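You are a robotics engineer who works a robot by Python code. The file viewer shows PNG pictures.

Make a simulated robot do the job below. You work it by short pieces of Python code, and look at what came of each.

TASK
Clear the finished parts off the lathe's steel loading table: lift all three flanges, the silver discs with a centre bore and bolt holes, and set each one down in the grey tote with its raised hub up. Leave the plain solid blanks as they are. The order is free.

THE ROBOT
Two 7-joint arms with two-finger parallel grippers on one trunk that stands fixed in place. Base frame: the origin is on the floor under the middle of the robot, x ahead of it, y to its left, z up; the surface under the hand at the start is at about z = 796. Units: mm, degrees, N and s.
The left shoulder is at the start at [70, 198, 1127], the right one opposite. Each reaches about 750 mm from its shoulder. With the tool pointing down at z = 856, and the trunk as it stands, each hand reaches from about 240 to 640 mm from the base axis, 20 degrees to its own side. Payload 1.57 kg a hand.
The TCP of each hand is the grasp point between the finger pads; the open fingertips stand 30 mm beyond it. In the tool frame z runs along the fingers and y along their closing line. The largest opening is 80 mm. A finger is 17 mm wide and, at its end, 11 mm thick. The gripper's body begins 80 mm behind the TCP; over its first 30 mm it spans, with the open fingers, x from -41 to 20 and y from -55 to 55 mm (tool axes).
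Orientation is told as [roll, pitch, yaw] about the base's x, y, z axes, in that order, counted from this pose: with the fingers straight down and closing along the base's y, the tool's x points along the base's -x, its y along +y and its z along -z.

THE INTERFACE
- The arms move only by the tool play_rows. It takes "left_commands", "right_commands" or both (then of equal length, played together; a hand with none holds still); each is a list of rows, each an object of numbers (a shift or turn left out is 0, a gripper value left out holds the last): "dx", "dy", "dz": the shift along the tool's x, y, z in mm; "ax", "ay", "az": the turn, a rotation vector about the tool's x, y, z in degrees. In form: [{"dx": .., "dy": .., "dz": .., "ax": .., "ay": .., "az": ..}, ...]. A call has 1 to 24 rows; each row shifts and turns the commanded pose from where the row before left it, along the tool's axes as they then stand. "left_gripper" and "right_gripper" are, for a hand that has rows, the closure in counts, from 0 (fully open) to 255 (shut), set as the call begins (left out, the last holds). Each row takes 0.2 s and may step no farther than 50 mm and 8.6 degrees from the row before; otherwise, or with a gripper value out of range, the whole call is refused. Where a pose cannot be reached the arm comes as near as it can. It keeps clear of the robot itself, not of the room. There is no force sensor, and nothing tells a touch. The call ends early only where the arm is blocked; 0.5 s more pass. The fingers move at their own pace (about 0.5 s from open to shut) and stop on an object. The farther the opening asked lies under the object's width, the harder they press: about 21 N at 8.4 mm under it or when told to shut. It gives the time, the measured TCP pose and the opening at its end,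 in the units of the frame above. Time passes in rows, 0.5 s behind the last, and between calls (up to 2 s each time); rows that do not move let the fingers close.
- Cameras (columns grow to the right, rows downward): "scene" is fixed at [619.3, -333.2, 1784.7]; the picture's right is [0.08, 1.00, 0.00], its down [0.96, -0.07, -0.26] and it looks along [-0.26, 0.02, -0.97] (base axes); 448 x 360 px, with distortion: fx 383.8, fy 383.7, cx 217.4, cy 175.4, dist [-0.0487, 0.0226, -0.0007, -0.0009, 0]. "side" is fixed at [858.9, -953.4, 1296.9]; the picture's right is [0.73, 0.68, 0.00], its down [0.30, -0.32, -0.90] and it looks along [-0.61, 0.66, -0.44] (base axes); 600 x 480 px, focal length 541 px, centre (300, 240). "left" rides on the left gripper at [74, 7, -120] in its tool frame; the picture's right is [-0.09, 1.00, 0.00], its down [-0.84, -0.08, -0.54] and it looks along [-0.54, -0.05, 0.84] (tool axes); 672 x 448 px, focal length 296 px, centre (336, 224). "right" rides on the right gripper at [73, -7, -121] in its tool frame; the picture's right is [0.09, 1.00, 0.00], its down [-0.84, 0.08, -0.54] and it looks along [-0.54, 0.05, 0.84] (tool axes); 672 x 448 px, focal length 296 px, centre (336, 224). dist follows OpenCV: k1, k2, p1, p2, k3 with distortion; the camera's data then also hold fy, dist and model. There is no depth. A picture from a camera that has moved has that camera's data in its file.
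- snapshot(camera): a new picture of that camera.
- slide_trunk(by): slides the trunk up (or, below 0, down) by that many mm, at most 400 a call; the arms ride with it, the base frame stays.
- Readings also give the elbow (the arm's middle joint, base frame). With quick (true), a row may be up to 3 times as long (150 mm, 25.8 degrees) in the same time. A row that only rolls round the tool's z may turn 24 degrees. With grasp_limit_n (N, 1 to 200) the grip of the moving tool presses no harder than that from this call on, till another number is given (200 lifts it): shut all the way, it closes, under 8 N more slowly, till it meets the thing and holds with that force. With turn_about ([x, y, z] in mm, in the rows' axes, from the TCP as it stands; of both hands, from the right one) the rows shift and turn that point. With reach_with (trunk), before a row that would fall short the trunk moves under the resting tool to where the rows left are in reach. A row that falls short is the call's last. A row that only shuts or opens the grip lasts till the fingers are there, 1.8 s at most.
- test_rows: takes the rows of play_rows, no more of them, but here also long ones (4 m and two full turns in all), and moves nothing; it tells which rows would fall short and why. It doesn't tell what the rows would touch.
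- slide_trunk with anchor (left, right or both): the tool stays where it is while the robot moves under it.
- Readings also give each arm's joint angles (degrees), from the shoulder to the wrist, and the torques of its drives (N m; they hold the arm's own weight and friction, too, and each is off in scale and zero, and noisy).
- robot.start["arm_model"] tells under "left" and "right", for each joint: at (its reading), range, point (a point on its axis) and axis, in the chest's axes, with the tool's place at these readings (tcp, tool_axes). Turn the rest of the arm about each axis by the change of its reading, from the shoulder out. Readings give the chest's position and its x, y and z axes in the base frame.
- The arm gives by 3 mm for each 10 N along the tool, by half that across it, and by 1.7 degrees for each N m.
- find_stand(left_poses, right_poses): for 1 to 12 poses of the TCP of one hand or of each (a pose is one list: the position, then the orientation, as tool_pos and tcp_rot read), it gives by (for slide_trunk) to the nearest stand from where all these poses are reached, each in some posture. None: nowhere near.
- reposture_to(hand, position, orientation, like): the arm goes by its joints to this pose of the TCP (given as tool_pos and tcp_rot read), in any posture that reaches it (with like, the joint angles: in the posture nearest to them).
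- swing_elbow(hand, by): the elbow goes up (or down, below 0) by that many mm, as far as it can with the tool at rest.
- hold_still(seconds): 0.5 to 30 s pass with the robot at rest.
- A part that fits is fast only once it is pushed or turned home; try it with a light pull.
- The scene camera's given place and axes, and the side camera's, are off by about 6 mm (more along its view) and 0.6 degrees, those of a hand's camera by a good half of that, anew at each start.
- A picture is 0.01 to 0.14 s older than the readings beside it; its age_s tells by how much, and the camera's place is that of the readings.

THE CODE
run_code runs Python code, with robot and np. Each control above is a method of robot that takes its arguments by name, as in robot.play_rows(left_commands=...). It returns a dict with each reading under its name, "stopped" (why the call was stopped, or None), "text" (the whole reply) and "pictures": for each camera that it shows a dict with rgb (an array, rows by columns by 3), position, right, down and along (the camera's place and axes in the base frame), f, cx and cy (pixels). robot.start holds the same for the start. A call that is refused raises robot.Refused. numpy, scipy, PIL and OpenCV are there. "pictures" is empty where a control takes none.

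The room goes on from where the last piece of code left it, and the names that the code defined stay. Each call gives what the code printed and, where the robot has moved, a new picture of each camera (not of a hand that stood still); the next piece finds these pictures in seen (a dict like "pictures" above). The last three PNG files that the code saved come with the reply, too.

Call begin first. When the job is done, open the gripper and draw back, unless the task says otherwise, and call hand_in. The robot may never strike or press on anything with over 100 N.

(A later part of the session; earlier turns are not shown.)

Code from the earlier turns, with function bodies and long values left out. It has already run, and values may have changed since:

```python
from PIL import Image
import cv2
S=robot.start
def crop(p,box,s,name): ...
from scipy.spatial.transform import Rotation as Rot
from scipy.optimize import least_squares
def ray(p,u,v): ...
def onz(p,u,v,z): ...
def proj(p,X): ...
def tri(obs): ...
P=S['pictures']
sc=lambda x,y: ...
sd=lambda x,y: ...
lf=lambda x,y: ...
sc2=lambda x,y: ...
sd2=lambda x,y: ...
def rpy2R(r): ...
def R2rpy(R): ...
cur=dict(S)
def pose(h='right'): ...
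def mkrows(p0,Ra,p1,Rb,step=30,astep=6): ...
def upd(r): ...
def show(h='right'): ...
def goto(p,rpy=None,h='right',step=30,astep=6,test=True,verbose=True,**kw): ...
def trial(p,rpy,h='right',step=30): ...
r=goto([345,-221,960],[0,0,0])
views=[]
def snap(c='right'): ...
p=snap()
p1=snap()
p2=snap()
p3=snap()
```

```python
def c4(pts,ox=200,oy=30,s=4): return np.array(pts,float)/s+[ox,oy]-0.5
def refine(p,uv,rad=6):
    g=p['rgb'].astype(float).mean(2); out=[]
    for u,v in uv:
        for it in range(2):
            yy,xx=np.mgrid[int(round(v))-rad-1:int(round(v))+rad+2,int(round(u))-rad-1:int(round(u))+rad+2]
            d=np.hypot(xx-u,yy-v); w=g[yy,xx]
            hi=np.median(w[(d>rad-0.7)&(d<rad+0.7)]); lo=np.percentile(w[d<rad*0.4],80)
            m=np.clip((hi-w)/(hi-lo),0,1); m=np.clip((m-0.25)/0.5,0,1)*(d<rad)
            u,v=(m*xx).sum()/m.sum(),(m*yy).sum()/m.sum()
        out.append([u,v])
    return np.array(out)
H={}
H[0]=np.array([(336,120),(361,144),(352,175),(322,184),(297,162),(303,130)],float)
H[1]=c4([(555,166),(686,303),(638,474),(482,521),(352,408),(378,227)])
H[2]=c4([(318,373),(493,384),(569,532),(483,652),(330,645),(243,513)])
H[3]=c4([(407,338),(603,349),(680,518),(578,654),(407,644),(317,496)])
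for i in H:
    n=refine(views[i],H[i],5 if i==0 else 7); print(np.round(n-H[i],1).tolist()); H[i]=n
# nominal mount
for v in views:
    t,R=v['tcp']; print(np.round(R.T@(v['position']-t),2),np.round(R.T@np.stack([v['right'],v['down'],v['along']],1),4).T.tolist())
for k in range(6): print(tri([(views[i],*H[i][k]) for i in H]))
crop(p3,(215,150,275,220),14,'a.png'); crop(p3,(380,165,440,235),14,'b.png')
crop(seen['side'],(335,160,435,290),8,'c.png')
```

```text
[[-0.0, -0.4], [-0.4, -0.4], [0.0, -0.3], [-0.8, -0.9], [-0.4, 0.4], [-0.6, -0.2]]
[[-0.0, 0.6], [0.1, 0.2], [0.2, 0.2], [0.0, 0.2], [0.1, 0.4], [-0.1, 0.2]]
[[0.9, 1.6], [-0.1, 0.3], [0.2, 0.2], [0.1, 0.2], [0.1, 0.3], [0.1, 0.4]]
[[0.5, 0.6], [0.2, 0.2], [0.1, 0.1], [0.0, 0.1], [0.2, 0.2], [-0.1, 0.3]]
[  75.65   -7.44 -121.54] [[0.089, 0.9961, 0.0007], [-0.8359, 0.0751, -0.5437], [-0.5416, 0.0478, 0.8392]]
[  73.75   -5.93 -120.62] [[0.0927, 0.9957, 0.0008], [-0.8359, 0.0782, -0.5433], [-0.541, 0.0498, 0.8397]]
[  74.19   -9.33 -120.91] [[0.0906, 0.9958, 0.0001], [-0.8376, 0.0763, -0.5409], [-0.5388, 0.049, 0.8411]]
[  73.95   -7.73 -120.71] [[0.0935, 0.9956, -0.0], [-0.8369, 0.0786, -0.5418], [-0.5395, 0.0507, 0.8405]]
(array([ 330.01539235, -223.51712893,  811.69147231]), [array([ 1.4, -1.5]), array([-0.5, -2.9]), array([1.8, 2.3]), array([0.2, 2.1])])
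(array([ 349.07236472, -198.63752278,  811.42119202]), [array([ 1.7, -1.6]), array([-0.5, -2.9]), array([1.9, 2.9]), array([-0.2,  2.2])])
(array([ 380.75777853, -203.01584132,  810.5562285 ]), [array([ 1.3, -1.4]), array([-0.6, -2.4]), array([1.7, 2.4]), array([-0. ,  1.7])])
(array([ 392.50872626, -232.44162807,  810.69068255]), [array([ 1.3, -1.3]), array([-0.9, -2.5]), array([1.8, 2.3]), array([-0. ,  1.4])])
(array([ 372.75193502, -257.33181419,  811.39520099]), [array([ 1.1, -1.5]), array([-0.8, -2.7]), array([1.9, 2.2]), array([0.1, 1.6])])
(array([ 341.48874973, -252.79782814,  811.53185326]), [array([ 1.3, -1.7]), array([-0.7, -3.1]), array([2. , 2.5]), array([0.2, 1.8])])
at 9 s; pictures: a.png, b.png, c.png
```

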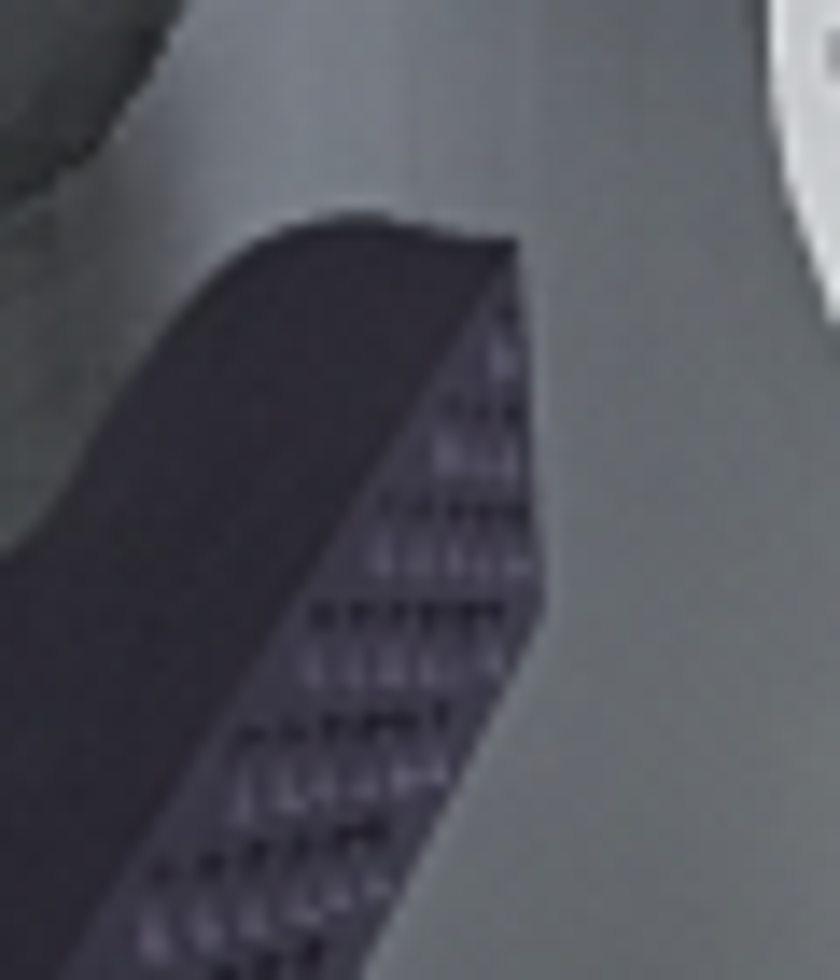

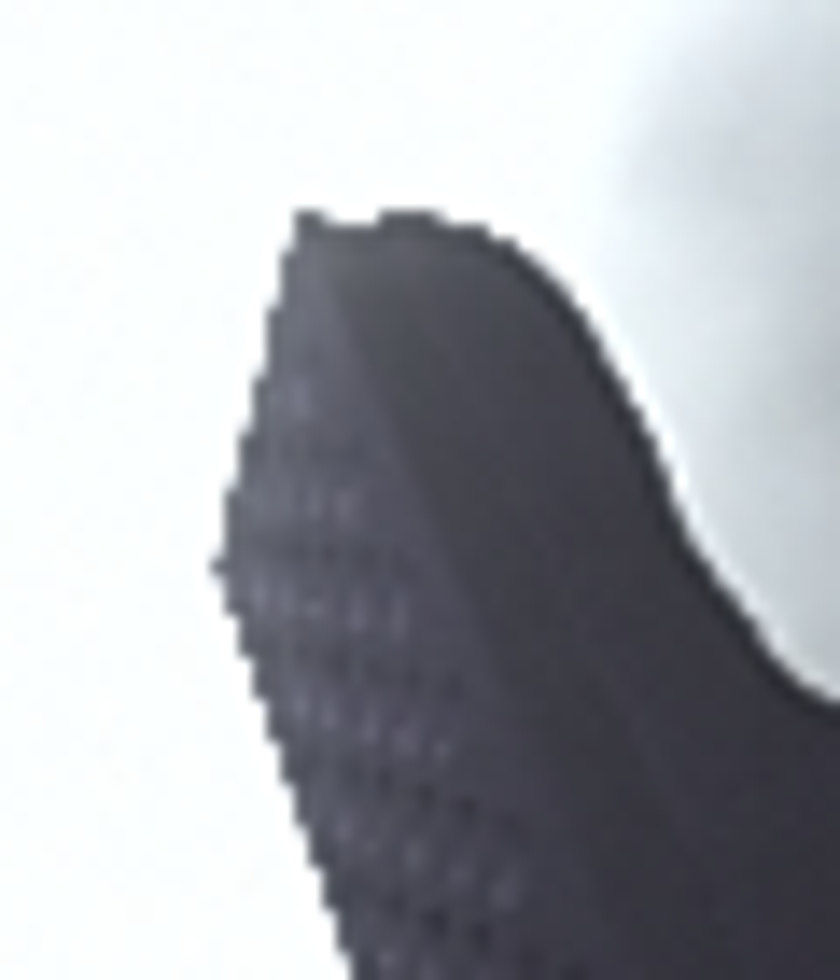

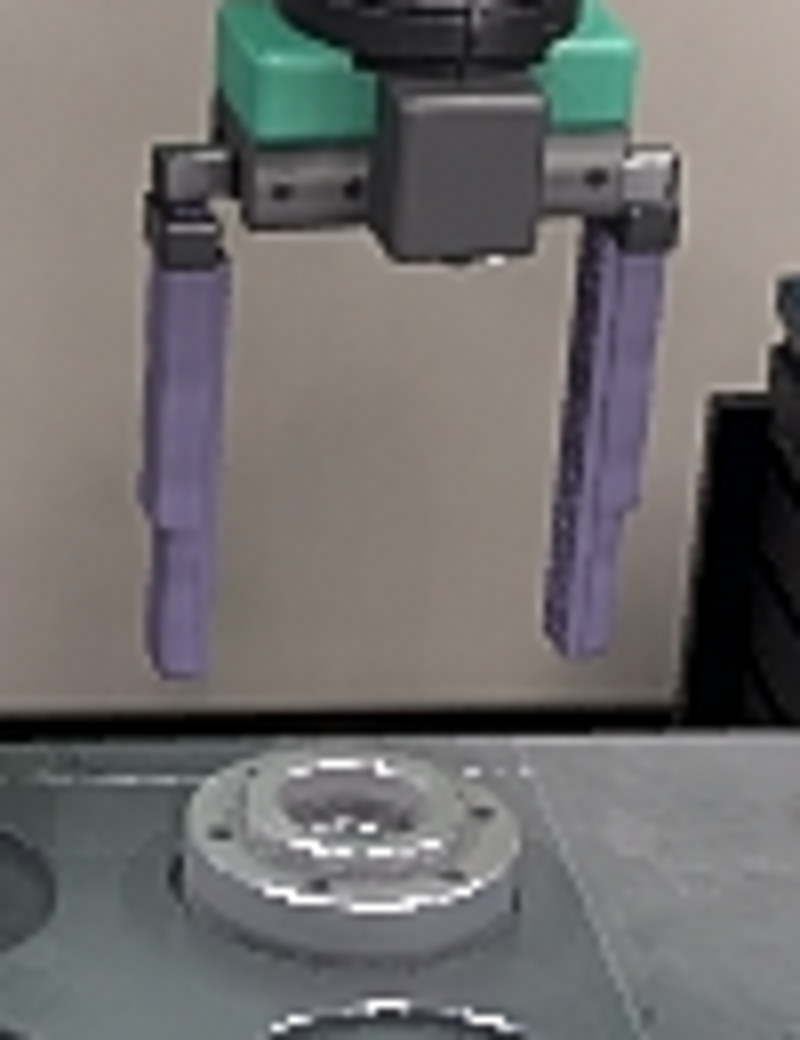

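```python
FC=np.array([(251.4,166.5),(253.4,192.2),(400.8,179.4),(394.9,205.0)])
FX=np.array([(8.5,-40.1,30),(-8.5,-40.1,30),(8.5,40.1,30),(-8.5,40.1,30)])
def camR(v): 
    M=np.stack([v['right'],v['down'],v['along']],1); U,_,Vt=np.linalg.svd(M); return U@Vt
allv=views+[dict(P['right'],tcp=(np.array(S['right_tool_pos']),rpy2R(S['right_tcp_rot'])))]
Mt=np.mean([v['tcp'][1].T@(v['position']-v['tcp'][0]) for v in allv],0)
MR=Rot.from_matrix([v['tcp'][1].T@camR(v) for v in allv]).mean().as_matrix()
print(Mt,MR.T)
Mt=np.array([73.3,-7.2,-121.])
def pc(Rc,tc,X):
    c=(np.atleast_2d(X)-tc)@Rc
    return np.stack([336+296*c[:,0]/c[:,2],224+296*c[:,1]/c[:,2]],1)
print(pc(MR,Mt,FX)-FC)
def implied(v):
    R=camR(v)@MR.T; return v['position']-R@Mt,R
for v in allv: 
    t,R=implied(v); print(np.round(t,1),np.round(R2rpy(R),2),v['tcp'][0],np.round(R2rpy(v['tcp'][1]),2))
def ring(c,r,ph,n=6): 
    a=ph+np.arange(n)*2*np.pi/n; return np.stack([c[0]+r*np.cos(a),c[1]+r*np.sin(a),np.full(n,c[2])],1)
def res(x):
    Rm=MR@Rot.from_rotvec(np.radians(x[3:6])).as_matrix(); tm=Mt+x[:3]
    out=[x[:3]/3,x[3:6]/0.4]
    F=FX.copy(); F[:,0]*=x[11]/8.5; F[:,2]+=x[12]; F[:,1]+=np.sign(F[:,1])*x[13]
    out+=[(pc(Rm,tm,F)-FC).ravel()/0.4,[(x[11]-8.5)/1,x[12]/0.7,x[13]/0.3]]
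    X=ring(x[6:9],x[9],x[10])
    for j,i in enumerate(H):
        t,R=implied(views[i]); e=x[14+6*j:20+6*j]
        t=t+e[:3]; R=R@Rot.from_rotvec(np.radians(e[3:])).as_matrix()
        out+=[e[:3]/0.6,e[3:]/0.15,(pc(R@Rm,t+R@tm,X[[0,5,4,3,2,1]])-H[i]).ravel()/0.3]
    return np.concatenate(out)
x0=np.r_[np.zeros(6),361,-228,811,31,np.radians(172),8.5,0,0,np.zeros(6*len(H))]
f=least_squares(res,x0); x=f.x
sd_=np.sqrt(np.diag(np.linalg.inv(f.jac.T@f.jac)))
print(f.cost,np.round(x[:14],2),np.round(sd_[:14],2),np.round(x[14:].reshape(-1,6),2),sep='\n')
```

```text
[  74.75004572   -7.61603764 -120.97873069] [[ 9.13608569e-02  9.95817780e-01  3.77556674e-04]
 [-8.36774735e-01  7.69750605e-02 -5.42109660e-01]
 [-5.39871501e-01  4.92116732e-02  8.40307666e-01]]
[[13.25463457  1.77657401]
 [12.40595404  3.94708654]
 [ 9.54169843  1.34479046]
 [ 8.8547171   2.32083255]]
[ 341.  -223.1  960. ] [-0.01  0.09  0.06] [ 343.1 -222.7  959.3] [0.  0.2 0.2]
[ 383.4 -219.3  911.1] [-0.11 -0.18 -0.32] [ 383.7 -220.6  911.4] [-0.1 -0.1 -0.4]
[ 365.7 -199.9  911.1] [  0.31  -0.12 -39.84] [ 367.9 -198.9  911.3] [  0.3  -0.2 -39.8]
[ 366.3 -221.2  889. ] [ 2.000e-02  3.200e-01 -3.977e+01] [ 367.1 -221.4  889.3] [  0.    0.3 -39.9]
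[ 251.8 -297.4 1121.2] [0.09 0.09 0.08] [ 254.9 -296.9 1121.2] [0.1 0.  0.1]
17.857786020539887
[-1.3600e+00  5.1300e+00  2.0500e+00 -2.0000e-01  3.8000e-01 -1.9000e-01
  3.6334e+02 -2.2198e+02  8.1549e+02  3.0710e+01  3.0100e+00  7.8600e+00
 -1.0000e-01  2.3000e-01]
[0.88 0.83 1.23 0.27 0.27 0.14 0.7  0.53 2.27 0.32 0.   0.13 0.68 0.27]
[[ 0.55  0.26 -0.17 -0.03 -0.06 -0.03]
 [-0.12 -0.83 -0.15  0.09  0.01  0.03]
 [ 0.14  0.38  0.25 -0.07  0.   -0.01]
 [-0.57  0.19  0.08  0.01  0.04 -0.01]]
at 9 s; pictures: none, as the robot has not moved
```

```python
CM=dict(R=MR@Rot.from_rotvec(np.radians(x[3:6])).as_matrix(),t=Mt+x[:3])
def fixcam(v):
    t,R=implied(v); Rc=R@CM['R']
    return dict(v,position=t+R@CM['t'],right=Rc[:,0],down=Rc[:,1],along=Rc[:,2],tool=(t,R))
def fitring(v,uv,r=30.7,z=None):
    # flat ring, fixed bolt circle -> centre ; uv any subset of holes
    c=fixcam(v); Q=np.array([onz(c,*q,815) for q in uv]); c0=Q.mean(0)
    ang=np.arctan2(Q[:,1]-c0[1],Q[:,0]-c0[0])
    def rr(y):
        k=np.round((ang-y[3])/(np.pi/3)); a=y[3]+k*np.pi/3
        zz=y[2] if z is None else z; r_=r if z is None else y[2]
        X=np.stack([y[0]+r_*np.cos(a),y[1]+r_*np.sin(a),np.full(len(a),zz)],1)
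        return (proj(c,X)-uv).ravel()
    f=least_squares(rr,[c0[0],c0[1],815 if z is None else r,ang[0]]); return f.x,np.sqrt(np.mean(f.fun**2))
def overlay(v,circles,box,s,name,pts=None):
    c=fixcam(v) if 'tcp' in v else v
    im=np.array(Image.fromarray(v['rgb']).crop(box).resize(((box[2]-box[0])*s,(box[3]-box[1])*s),Image.BICUBIC))
    for (cc,r,col) in circles:
        for q in (proj(c,ring(cc,r,0,60))+0.5-box[:2])*s: cv2.circle(im,(int(q[0]),int(q[1])),1,col,-1)
    if pts is not None:
        for q in (proj(c,pts)+0.5-box[:2])*s: cv2.circle(im,(int(q[0]),int(q[1])),3,(0,200,0),-1)
    Image.fromarray(im).save(name)
for i in H: print(fitring(views[i],H[i]))
y,_=fitring(p3,H[3]); c=fixcam(p3)
for q in [(280,480),(490,271),(330,622),(480,699),(600,296),(718,460),(330,355)]:
    print('OD',np.linalg.norm(onz(c,*c4([q])[0],y[2])[:2]-y[:2]))
for dz in [0,3,4,5,6,7]:
    print(dz,[round(np.linalg.norm(onz(c,*c4([q])[0],y[2]+dz)[:2]-y[:2]),1) for q in [(349,500),(490,367),(630,440),(400,617)]],[round(np.linalg.norm(onz(c,*c4([q])[0],y[2]+dz)[:2]-y[:2]),1) for q in [(389,510),(495,409),(604,515),(500,619)]])
overlay(p3,[(y[:3],37.5,(255,0,0)),(y[:3]+[0,0,5],24,(0,0,255)),(y[:3]+[0,0,5],17.5,(0,0,255)),(y[:3]-[0,0,20],37.5,(0,255,0))],(255,75,395,215),7,'a.png')
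```

```text
(array([ 362.28145086, -222.35545174,  816.64758833,    3.00652178]), np.float64(0.06957671948613993))
(array([ 363.43523683, -220.98640354,  815.83704372,    3.00901446]), np.float64(0.11595972300366338))
(array([ 363.1904979 , -222.54884083,  814.94481347,    3.00778052]), np.float64(0.3151417424905608))
(array([ 363.99405474, -222.22060802,  815.28869936,    3.00748497]), np.float64(0.16399852037738946))
OD 36.80809135722681
OD 37.37466515294791
OD 37.207419161164175
OD 37.00395725611062
OD 37.43912731646378
OD 37.21529202345459
OD 36.22780939319306
0 [np.float64(25.3), np.float64(23.2), np.float64(24.5), np.float64(27.1)] [np.float64(18.7), np.float64(16.6), np.float64(17.7), np.float64(20.5)]
3 [np.float64(24.9), np.float64(23.9), np.float64(24.7), np.float64(25.8)] [np.float64(18.3), np.float64(17.4), np.float64(17.5), np.float64(19.1)]
4 [np.float64(24.8), np.float64(24.2), np.float64(24.8), np.float64(25.3)] [np.float64(18.2), np.float64(17.7), np.float64(17.5), np.float64(18.6)]
5 [np.float64(24.7), np.float64(24.4), np.float64(24.9), np.float64(24.9)] [np.float64(18.1), np.float64(18.0), np.float64(17.4), np.float64(18.2)]
6 [np.float64(24.6), np.float64(24.7), np.float64(25.0), np.float64(24.5)] [np.float64(18.0), np.float64(18.3), np.float64(17.4), np.float64(17.7)]
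7 [np.float64(24.4), np.float64(24.9), np.float64(25.1), np.float64(24.1)] [np.float64(17.9), np.float64(18.5), np.float64(17.4), np.float64(17.2)]
at 9 s; pictures: a.png
```

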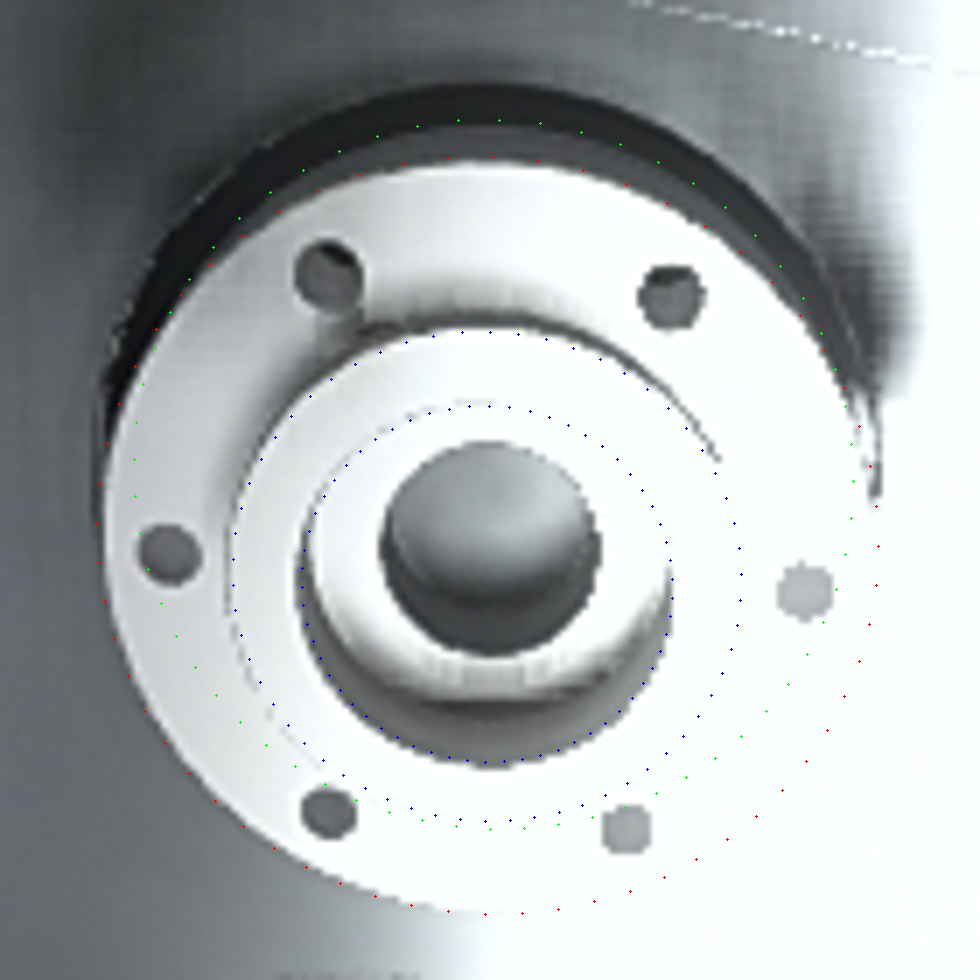

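```python
def holes_pred(v,y): return proj(fixcam(v),ring(y[:3],30.7,y[3]))
def measure(y,v=None,use=range(6),name='a.png',s=5):
    if v is None: v=snap()
    uv=holes_pred(v,y)[list(use)]
    c=fixcam(v); dist=np.linalg.norm(c['position']-y[:3]); rad=int(round(296*3.1/dist+3))
    uv=refine(v,uv,rad+2); uv=refine(v,uv,rad)
    yn,e=fitring(v,uv)
    t,R=c['tool']
    print('centre',np.round(yn,2),'rms',round(e,2),'in tool',np.round(R.T@(yn[:3]-t),2),'tool',np.round(t,1),np.round(R2rpy(R),1))
    m=proj(c,yn[:3])[0].astype(int); box=(m[0]-100,max(0,m[1]-85),m[0]+100,max(0,m[1]-85)+170)
    overlay(v,[(yn[:3],37.5,(255,0,0)),(yn[:3]+[0,0,5.5],24.7,(0,0,255))],box,s,name,pts=ring(yn[:3],30.7,yn[3]))
    return yn,R.T@(yn[:3]-t)
def rel(dw,h='right',n=None,step=10,**kw):
    # shift in base axes
    t,R=pose(h); d=R.T@np.array(dw,float); n=n or int(max(1,np.ceil(np.linalg.norm(d)/step)))
    r=robot.play_rows(**{h+'_commands':[dict(dx=float(d[0]/n),dy=float(d[1]/n),dz=float(d[2]/n))]*n},**kw); upd(r); show(h); return r
t,R=implied(p3)
rel([y[0]-t[0],y[1]-t[1],855-t[2]])
y1,d=measure(y)
```

```text
right [364.6, -223.8, 855.8] [-0.1, 0.3, -39.9] w 80.2 q [-39.4, 131.9, 13.7, 113.8, -68.4, 49.7, -104.5] tq [8.85, 2.7, 4.08, -1.89, 0.57, -0.08, 0.09] elb [201.5, -379.6, 1241.0] chest [2.5, -0.6, 1127.5] stopped None
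centre [ 364.65 -222.    815.25    3.  ] rms 2.08 in tool [ 0.79  1.96 39.4 ] tool [ 364.2 -224.1  854.6] [ -0.    0.3 -39.7]
at 10 s; pictures: scene, right, side, a.png
```

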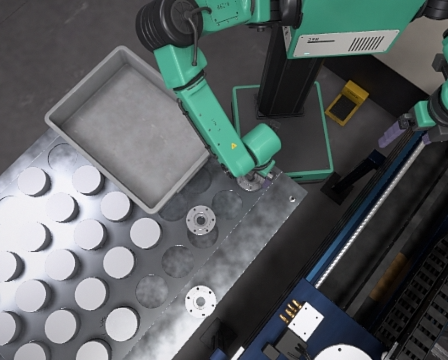

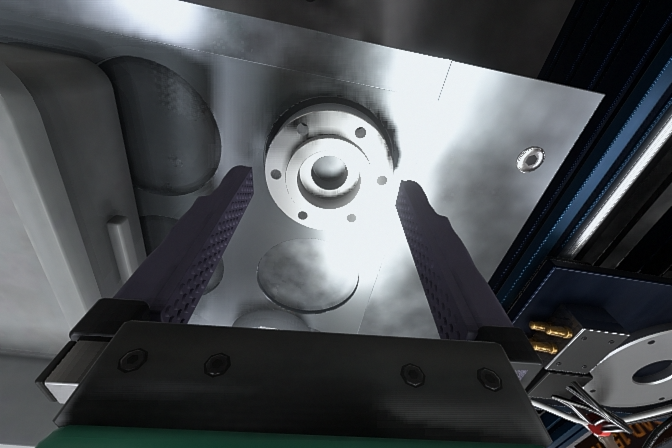

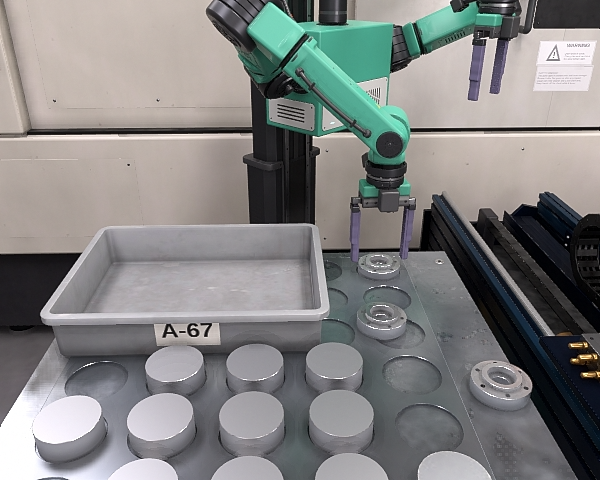

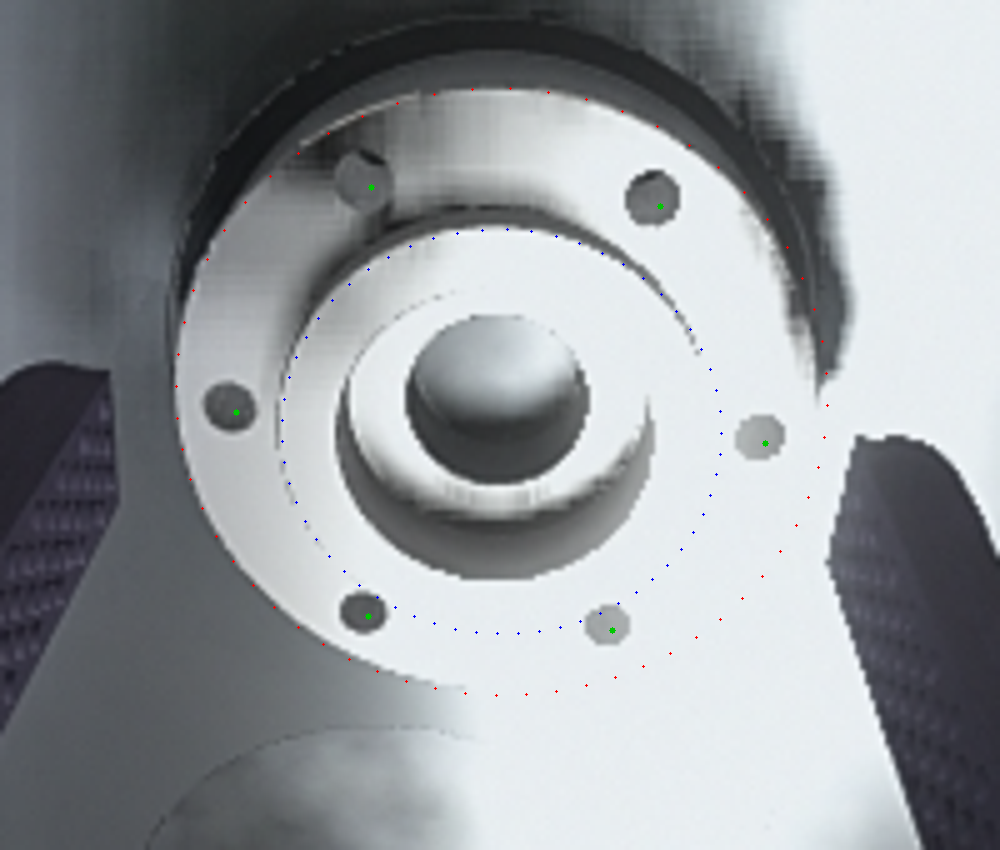

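```python
def fitring2(v,uv,y0,r=30.7):
    c=fixcam(v); idx=[i for i in range(6) if np.all(np.isfinite(uv[i]))]
    while True:
        rr=lambda y:(proj(c,ring(y[:3],r,y[3]))[idx]-uv[idx]).ravel()
        f=least_squares(rr,y0); e=np.linalg.norm(f.fun.reshape(-1,2),axis=1)
        if e.max()>0.7 and len(idx)>3: idx.pop(int(e.argmax()))
        else: return f.x,np.sqrt(np.mean(e**2)),idx
def safe_refine(v,uv,rad):
    out=[]
    for q in uv:
        try: out.append(refine(v,refine(v,[q],rad+2),rad)[0])
        except Exception: out.append([np.nan]*2)
    return np.array(out)
def measure(y,v=None,name='a.png',s=5,uv=None):
    if v is None: v=snap()
    if uv is None: uv=holes_pred(v,y)
    c=fixcam(v); dist=np.linalg.norm(c['position']-y[:3]); rad=int(round(296*3.1/dist+2.5))
    uv=safe_refine(v,uv,rad)
    yn,e,idx=fitring2(v,uv,y)
    t,R=c['tool']
    print('centre',np.round(yn,2),'rms',round(e,2),idx,'in tool',np.round(R.T@(yn[:3]-t),2),'tool',np.round(t,1),np.round(R2rpy(R),1))
    m=proj(c,yn[:3])[0].astype(int); box=(m[0]-100,max(0,m[1]-85),m[0]+100,max(0,m[1]-85)+170)
    overlay(v,[(yn[:3],37.5,(255,0,0)),(yn[:3]+[0,0,5.5],24.7,(0,0,255))],box,s,name,pts=ring(yn[:3],30.7,yn[3]))
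    return yn,yn[:3]-t
y1,d=measure(y,views[-1])
rel([d[0],d[1],-6])
y1,d=measure(y1)
```

```text
centre [ 363.66 -222.17  815.32    3.01] rms 0.1 [1, 3, 4, 5] in tool [ 1.44  1.19 39.33] tool [ 364.2 -224.1  854.6] [ -0.    0.3 -39.7]
right [365.5, -220.1, 849.8] [-0.1, 0.3, -39.9] w 80.2 q [-40.9, 132.7, 14.2, 113.6, -68.6, 48.5, -103.8] tq [8.8, 2.99, 4.2, -1.89, 0.54, -0.1, 0.14] elb [203.2, -379.3, 1245.2] chest [2.7, -0.5, 1127.5] stopped None
code7:10: RuntimeWarning: divide by zero encountered in divide
  m=np.clip((hi-w)/(hi-lo),0,1); m=np.clip((m-0.25)/0.5,0,1)*(d<rad)
code7:10: RuntimeWarning: invalid value encountered in divide
  m=np.clip((hi-w)/(hi-lo),0,1); m=np.clip((m-0.25)/0.5,0,1)*(d<rad)
centre [ 364.76 -219.83  809.66    3.14] rms 5.58 [0, 1, 2] in tool [-1.48  2.69 39.64] tool [ 362.1 -221.1  849.3] [ -0.1   0.4 -39.7]
at 10 s; pictures: scene, right, side, a.png
```

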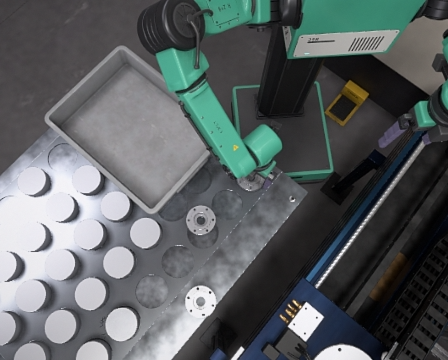

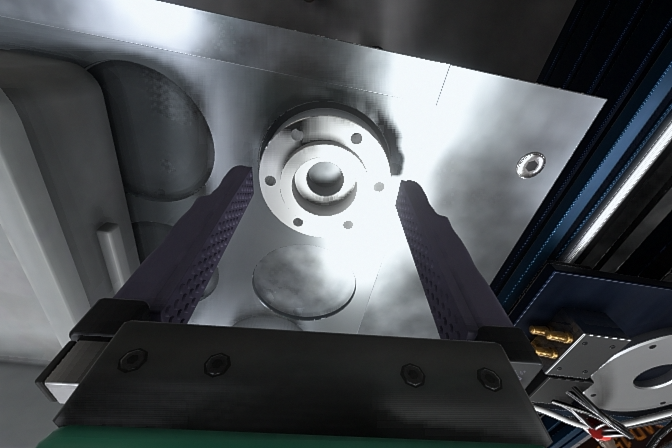

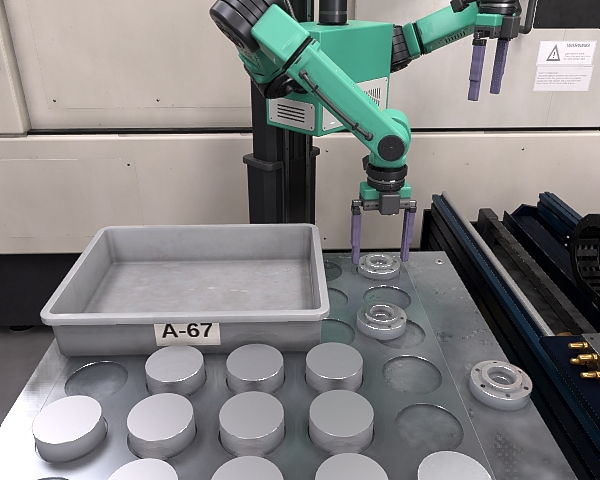

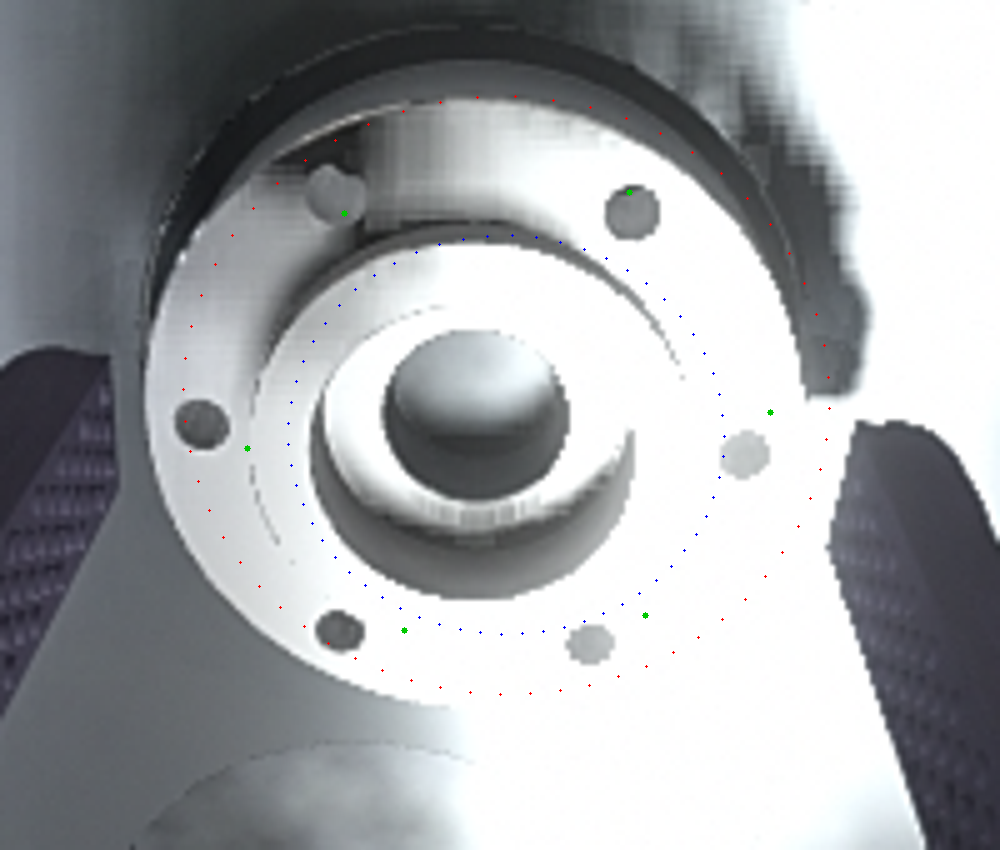

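```python
import warnings; warnings.filterwarnings('ignore')
from scipy.ndimage import map_coordinates
def find_holes(v,y,search=9):
    c=fixcam(v); g=v['rgb'].astype(float).mean(2); out=[]
    for X in ring(y[:3],30.7,y[3]):
        q=proj(c,X)[0]; e=proj(c,ring(X,3.0,0,20))-q
        du,dv=np.meshgrid(np.arange(-search,search+.1,.25),np.arange(-search,search+.1,.25))
        sm=lambda k:map_coordinates(g,[q[1]+dv[...,None]+k*e[:,1],q[0]+du[...,None]+k*e[:,0]],order=1,mode='nearest')
        D=sm(1.22)-sm(0.78); sc_=np.sqrt(np.clip(D,0,None)).mean(-1)
        w=np.clip(sc_-0.93*sc_.max(),0,None); i=np.unravel_index(sc_.argmax(),sc_.shape)
        w=w*(np.hypot(du-du[i],dv-dv[i])<2.5)
        out.append(q+[(w*du).sum()/w.sum(),(w*dv).sum()/w.sum()])
    return np.array(out)
def measure(y,v=None,name='a.png',s=5,search=9):
    if v is None: v=snap()
    uv=find_holes(v,y,search); c=fixcam(v)
    yn,e,idx=fitring2(v,uv,y)
    t,R=c['tool']
    print('centre',np.round(yn,2),'rms',round(e,2),idx,'in tool',np.round(R.T@(yn[:3]-t),2),'tool',np.round(t,1),np.round(R2rpy(R),1))
    m=proj(c,yn[:3])[0].astype(int); box=(m[0]-100,max(0,m[1]-85),m[0]+100,max(0,m[1]-85)+170)
    overlay(v,[(yn[:3],37.5,(255,0,0)),(yn[:3]+[0,0,5.5],24.7,(0,0,255))],box,s,name,pts=ring(yn[:3],30.7,yn[3]))
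    return yn,yn[:3]-t
y1,d=measure(y,views[-2]);y1,d=measure(y,views[-1])
```

```text
centre [ 363.67 -222.16  815.37    3.01] rms 0.12 [1, 2, 3, 4, 5] in tool [ 1.44  1.21 39.28] tool [ 364.2 -224.1  854.6] [ -0.    0.3 -39.7]
centre [ 361.44 -221.93  815.67    3.01] rms 0.11 [1, 2, 3, 4, 5] in tool [-0.23 -1.05 33.65] tool [ 362.1 -221.1  849.3] [ -0.1   0.4 -39.7]
at 10 s; pictures: a.png
```

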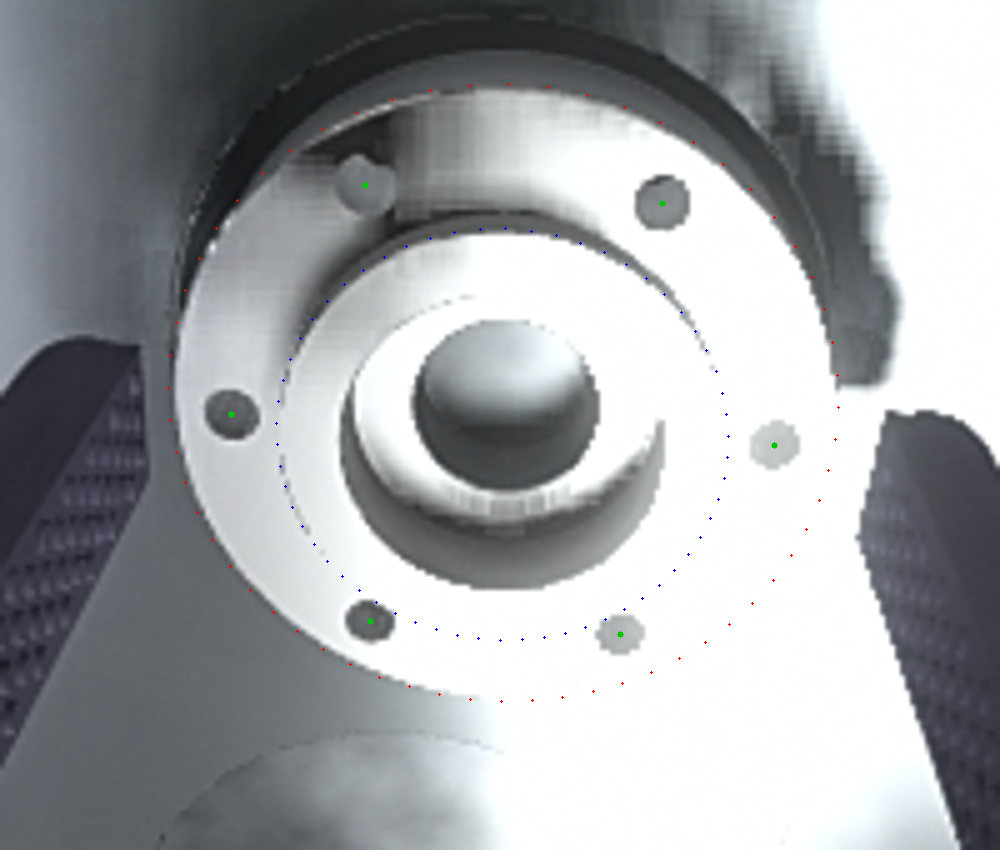

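```python
def trel(dx=0,dy=0,dz=0,n=1,h='right',**kw):
    r=robot.play_rows(**{h+'_commands':[dict(dx=dx/n,dy=dy/n,dz=dz/n)]*n},**kw); upd(r); show(h); return r
trel(0,-0.6,5,2)
y1,d=measure(y1)
t,R=implied(views[-1]); e=R.T@d
if abs(e[1])<1.6:
    trel(0,float(e[1])*0.5,float(e[2]-18.5),3)
    y1,d=measure(y1,name='b.png')
crop(snap('side'),(335,200,435,290),9,'c.png')
```

```text
right [363.7, -221.0, 845.0] [-0.1, 0.3, -39.9] w 80.2 q [-41.9, 132.9, 14.1, 113.3, -69.0, 47.8, -103.7] tq [8.82, 2.47, 3.87, -1.85, 0.48, -0.07, 0.09] elb [208.7, -376.1, 1240.5] chest [2.4, -0.5, 1127.5] stopped None
centre [ 362.42 -220.4   815.72    3.01] rms 0.11 [1, 2, 3, 4, 5] in tool [-0.18 -0.21 28.69] tool [ 362.5 -220.2  844.4] [  0.    0.3 -39.8]
right [363.5, -221.8, 832.2] [-0.1, 0.3, -39.9] w 80.2 q [-44.0, 133.4, 14.2, 112.7, -69.7, 46.2, -103.2] tq [8.92, 2.83, 3.98, -2.07, 0.52, -0.1, 0.12] elb [211.9, -372.1, 1234.4] chest [2.5, -0.5, 1127.5] stopped None
centre [ 361.45 -221.14  813.85    3.01] rms 0.1 [1, 2, 3, 4, 5] in tool [-0.25  0.33 18.77] tool [ 361.1 -221.3  832.6] [ -0.1   0.4 -39.7]
at 12 s; pictures: scene, right, side, a.png, b.png, c.png
```

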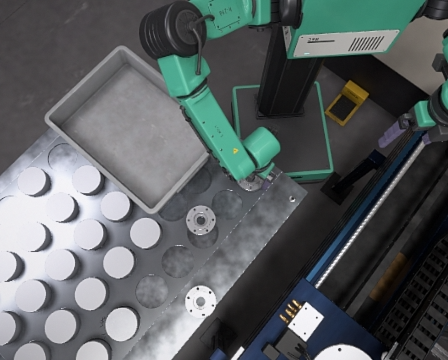

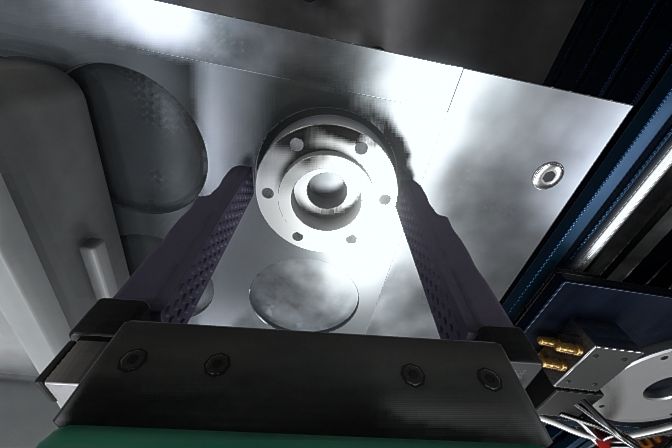

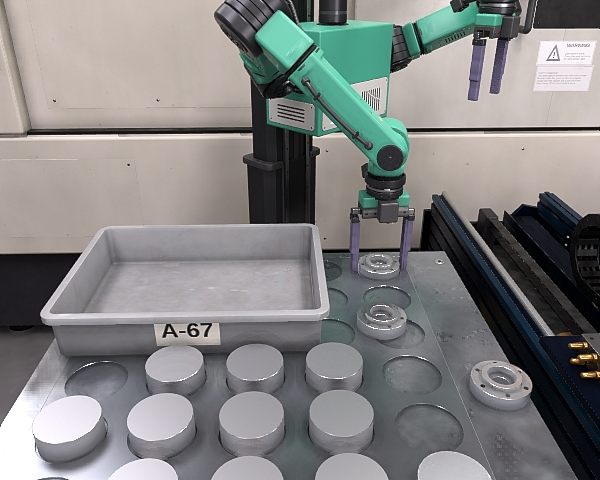

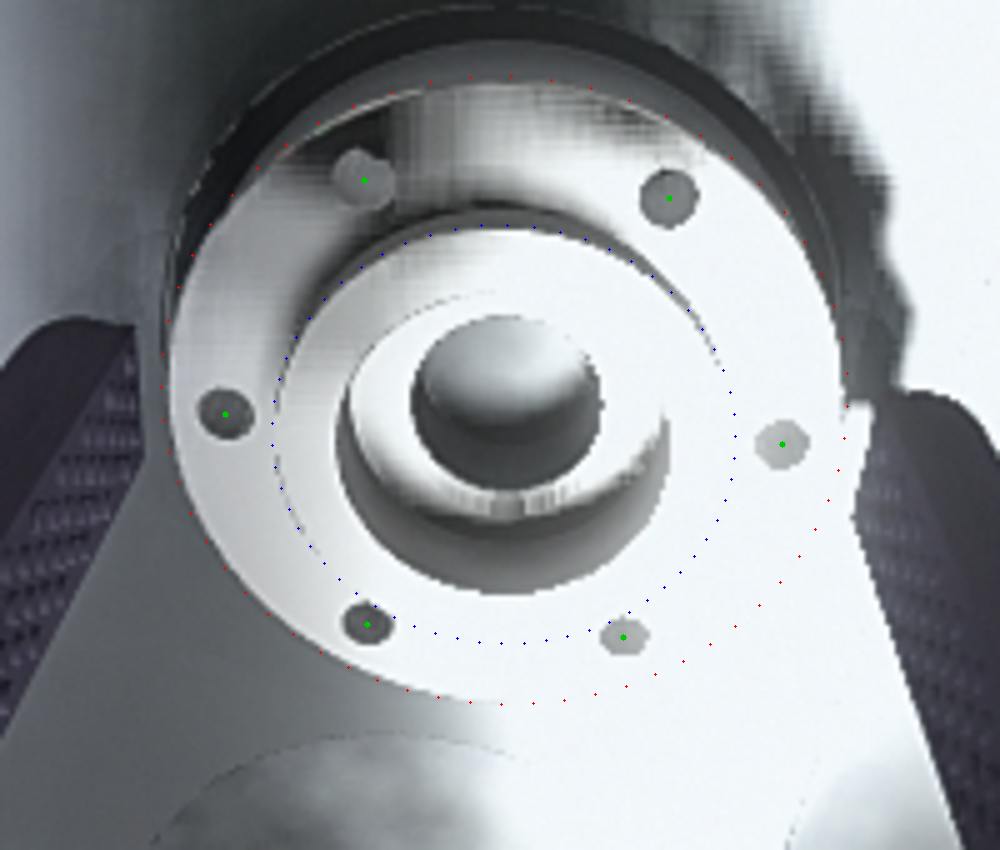

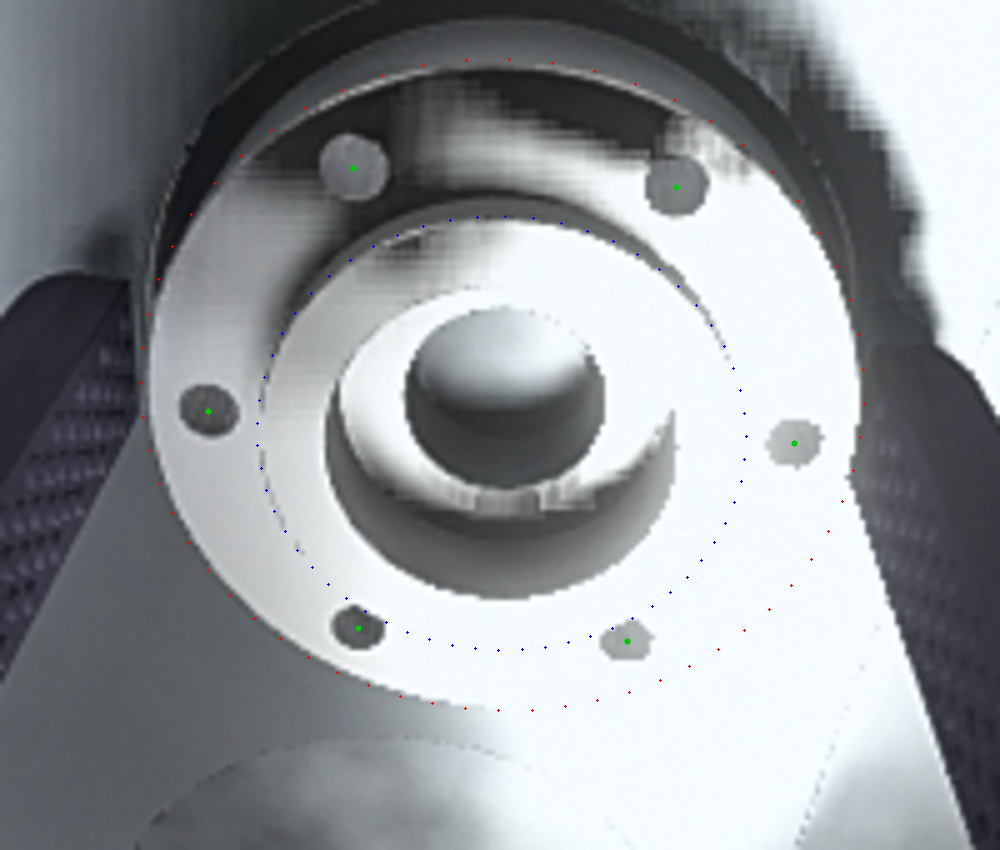

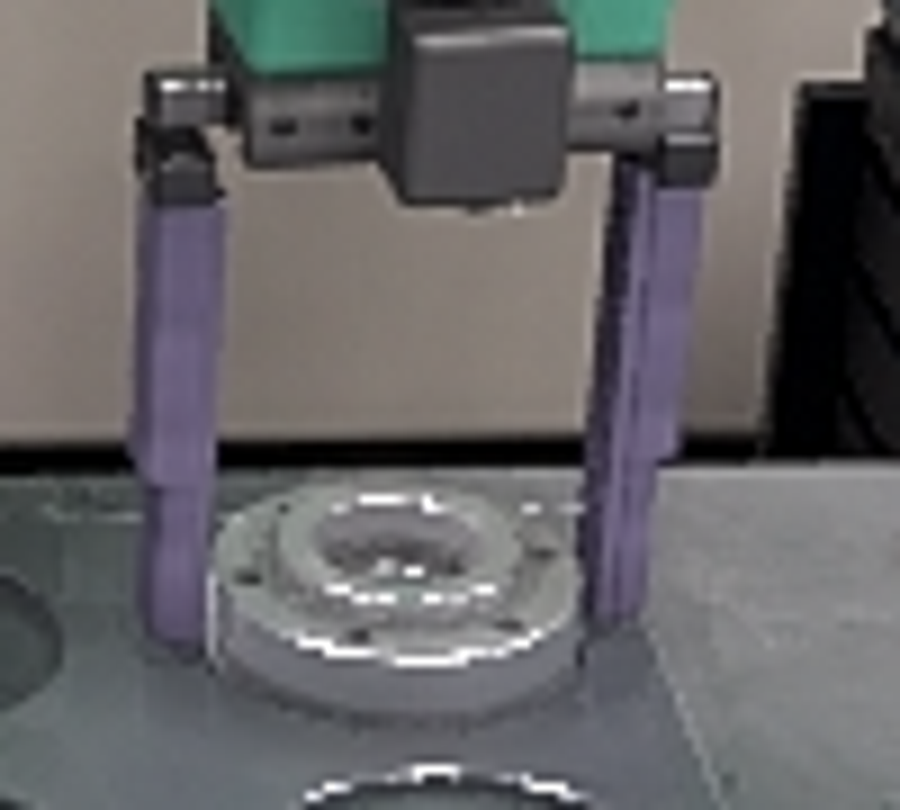

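```python
trel(0,0,0,3,right_gripper=255)
y1,d=measure(y1)
trel(0,0,-25,4)
y1[2]+=25
y1,d=measure(y1,name='b.png')
crop(snap('side'),(335,200,435,290),9,'c.png')
```

```text
right [363.6, -221.5, 832.4] [-0.4, 0.3, -40.1] w 75.2 q [-44.1, 133.8, 14.3, 112.5, -69.6, 46.2, -102.7] tq [8.38, 2.34, 3.39, -1.83, 0.35, -0.22, 0.05] elb [215.9, -375.2, 1234.9] chest [2.1, -0.3, 1127.5] stopped None
centre [ 362.18 -221.4   814.09    3.01] rms 0.18 [1, 2, 3, 4, 5] in tool [-0.51 -0.18 18.95] tool [ 362.  -220.9  833. ] [ -0.2   0.2 -40.1]
right [364.4, -221.4, 859.0] [-0.4, 0.3, -40.1] w 75.2 q [-38.5, 132.1, 13.9, 114.4, -68.2, 50.4, -103.7] tq [8.97, 2.81, 4.47, -2.22, 0.59, 0.01, 0.12] elb [197.3, -379.4, 1244.3] chest [2.6, -0.6, 1127.5] stopped None
centre [ 362.29 -221.99  841.23    3.01] rms 0.15 [1, 2, 3, 4, 5] in tool [-0.49 -0.19 18.95] tool [ 362.2 -221.5  860.2] [ -0.3   0.2 -40.2]
at 15 s; pictures: scene, right, side, a.png, b.png, c.png
```

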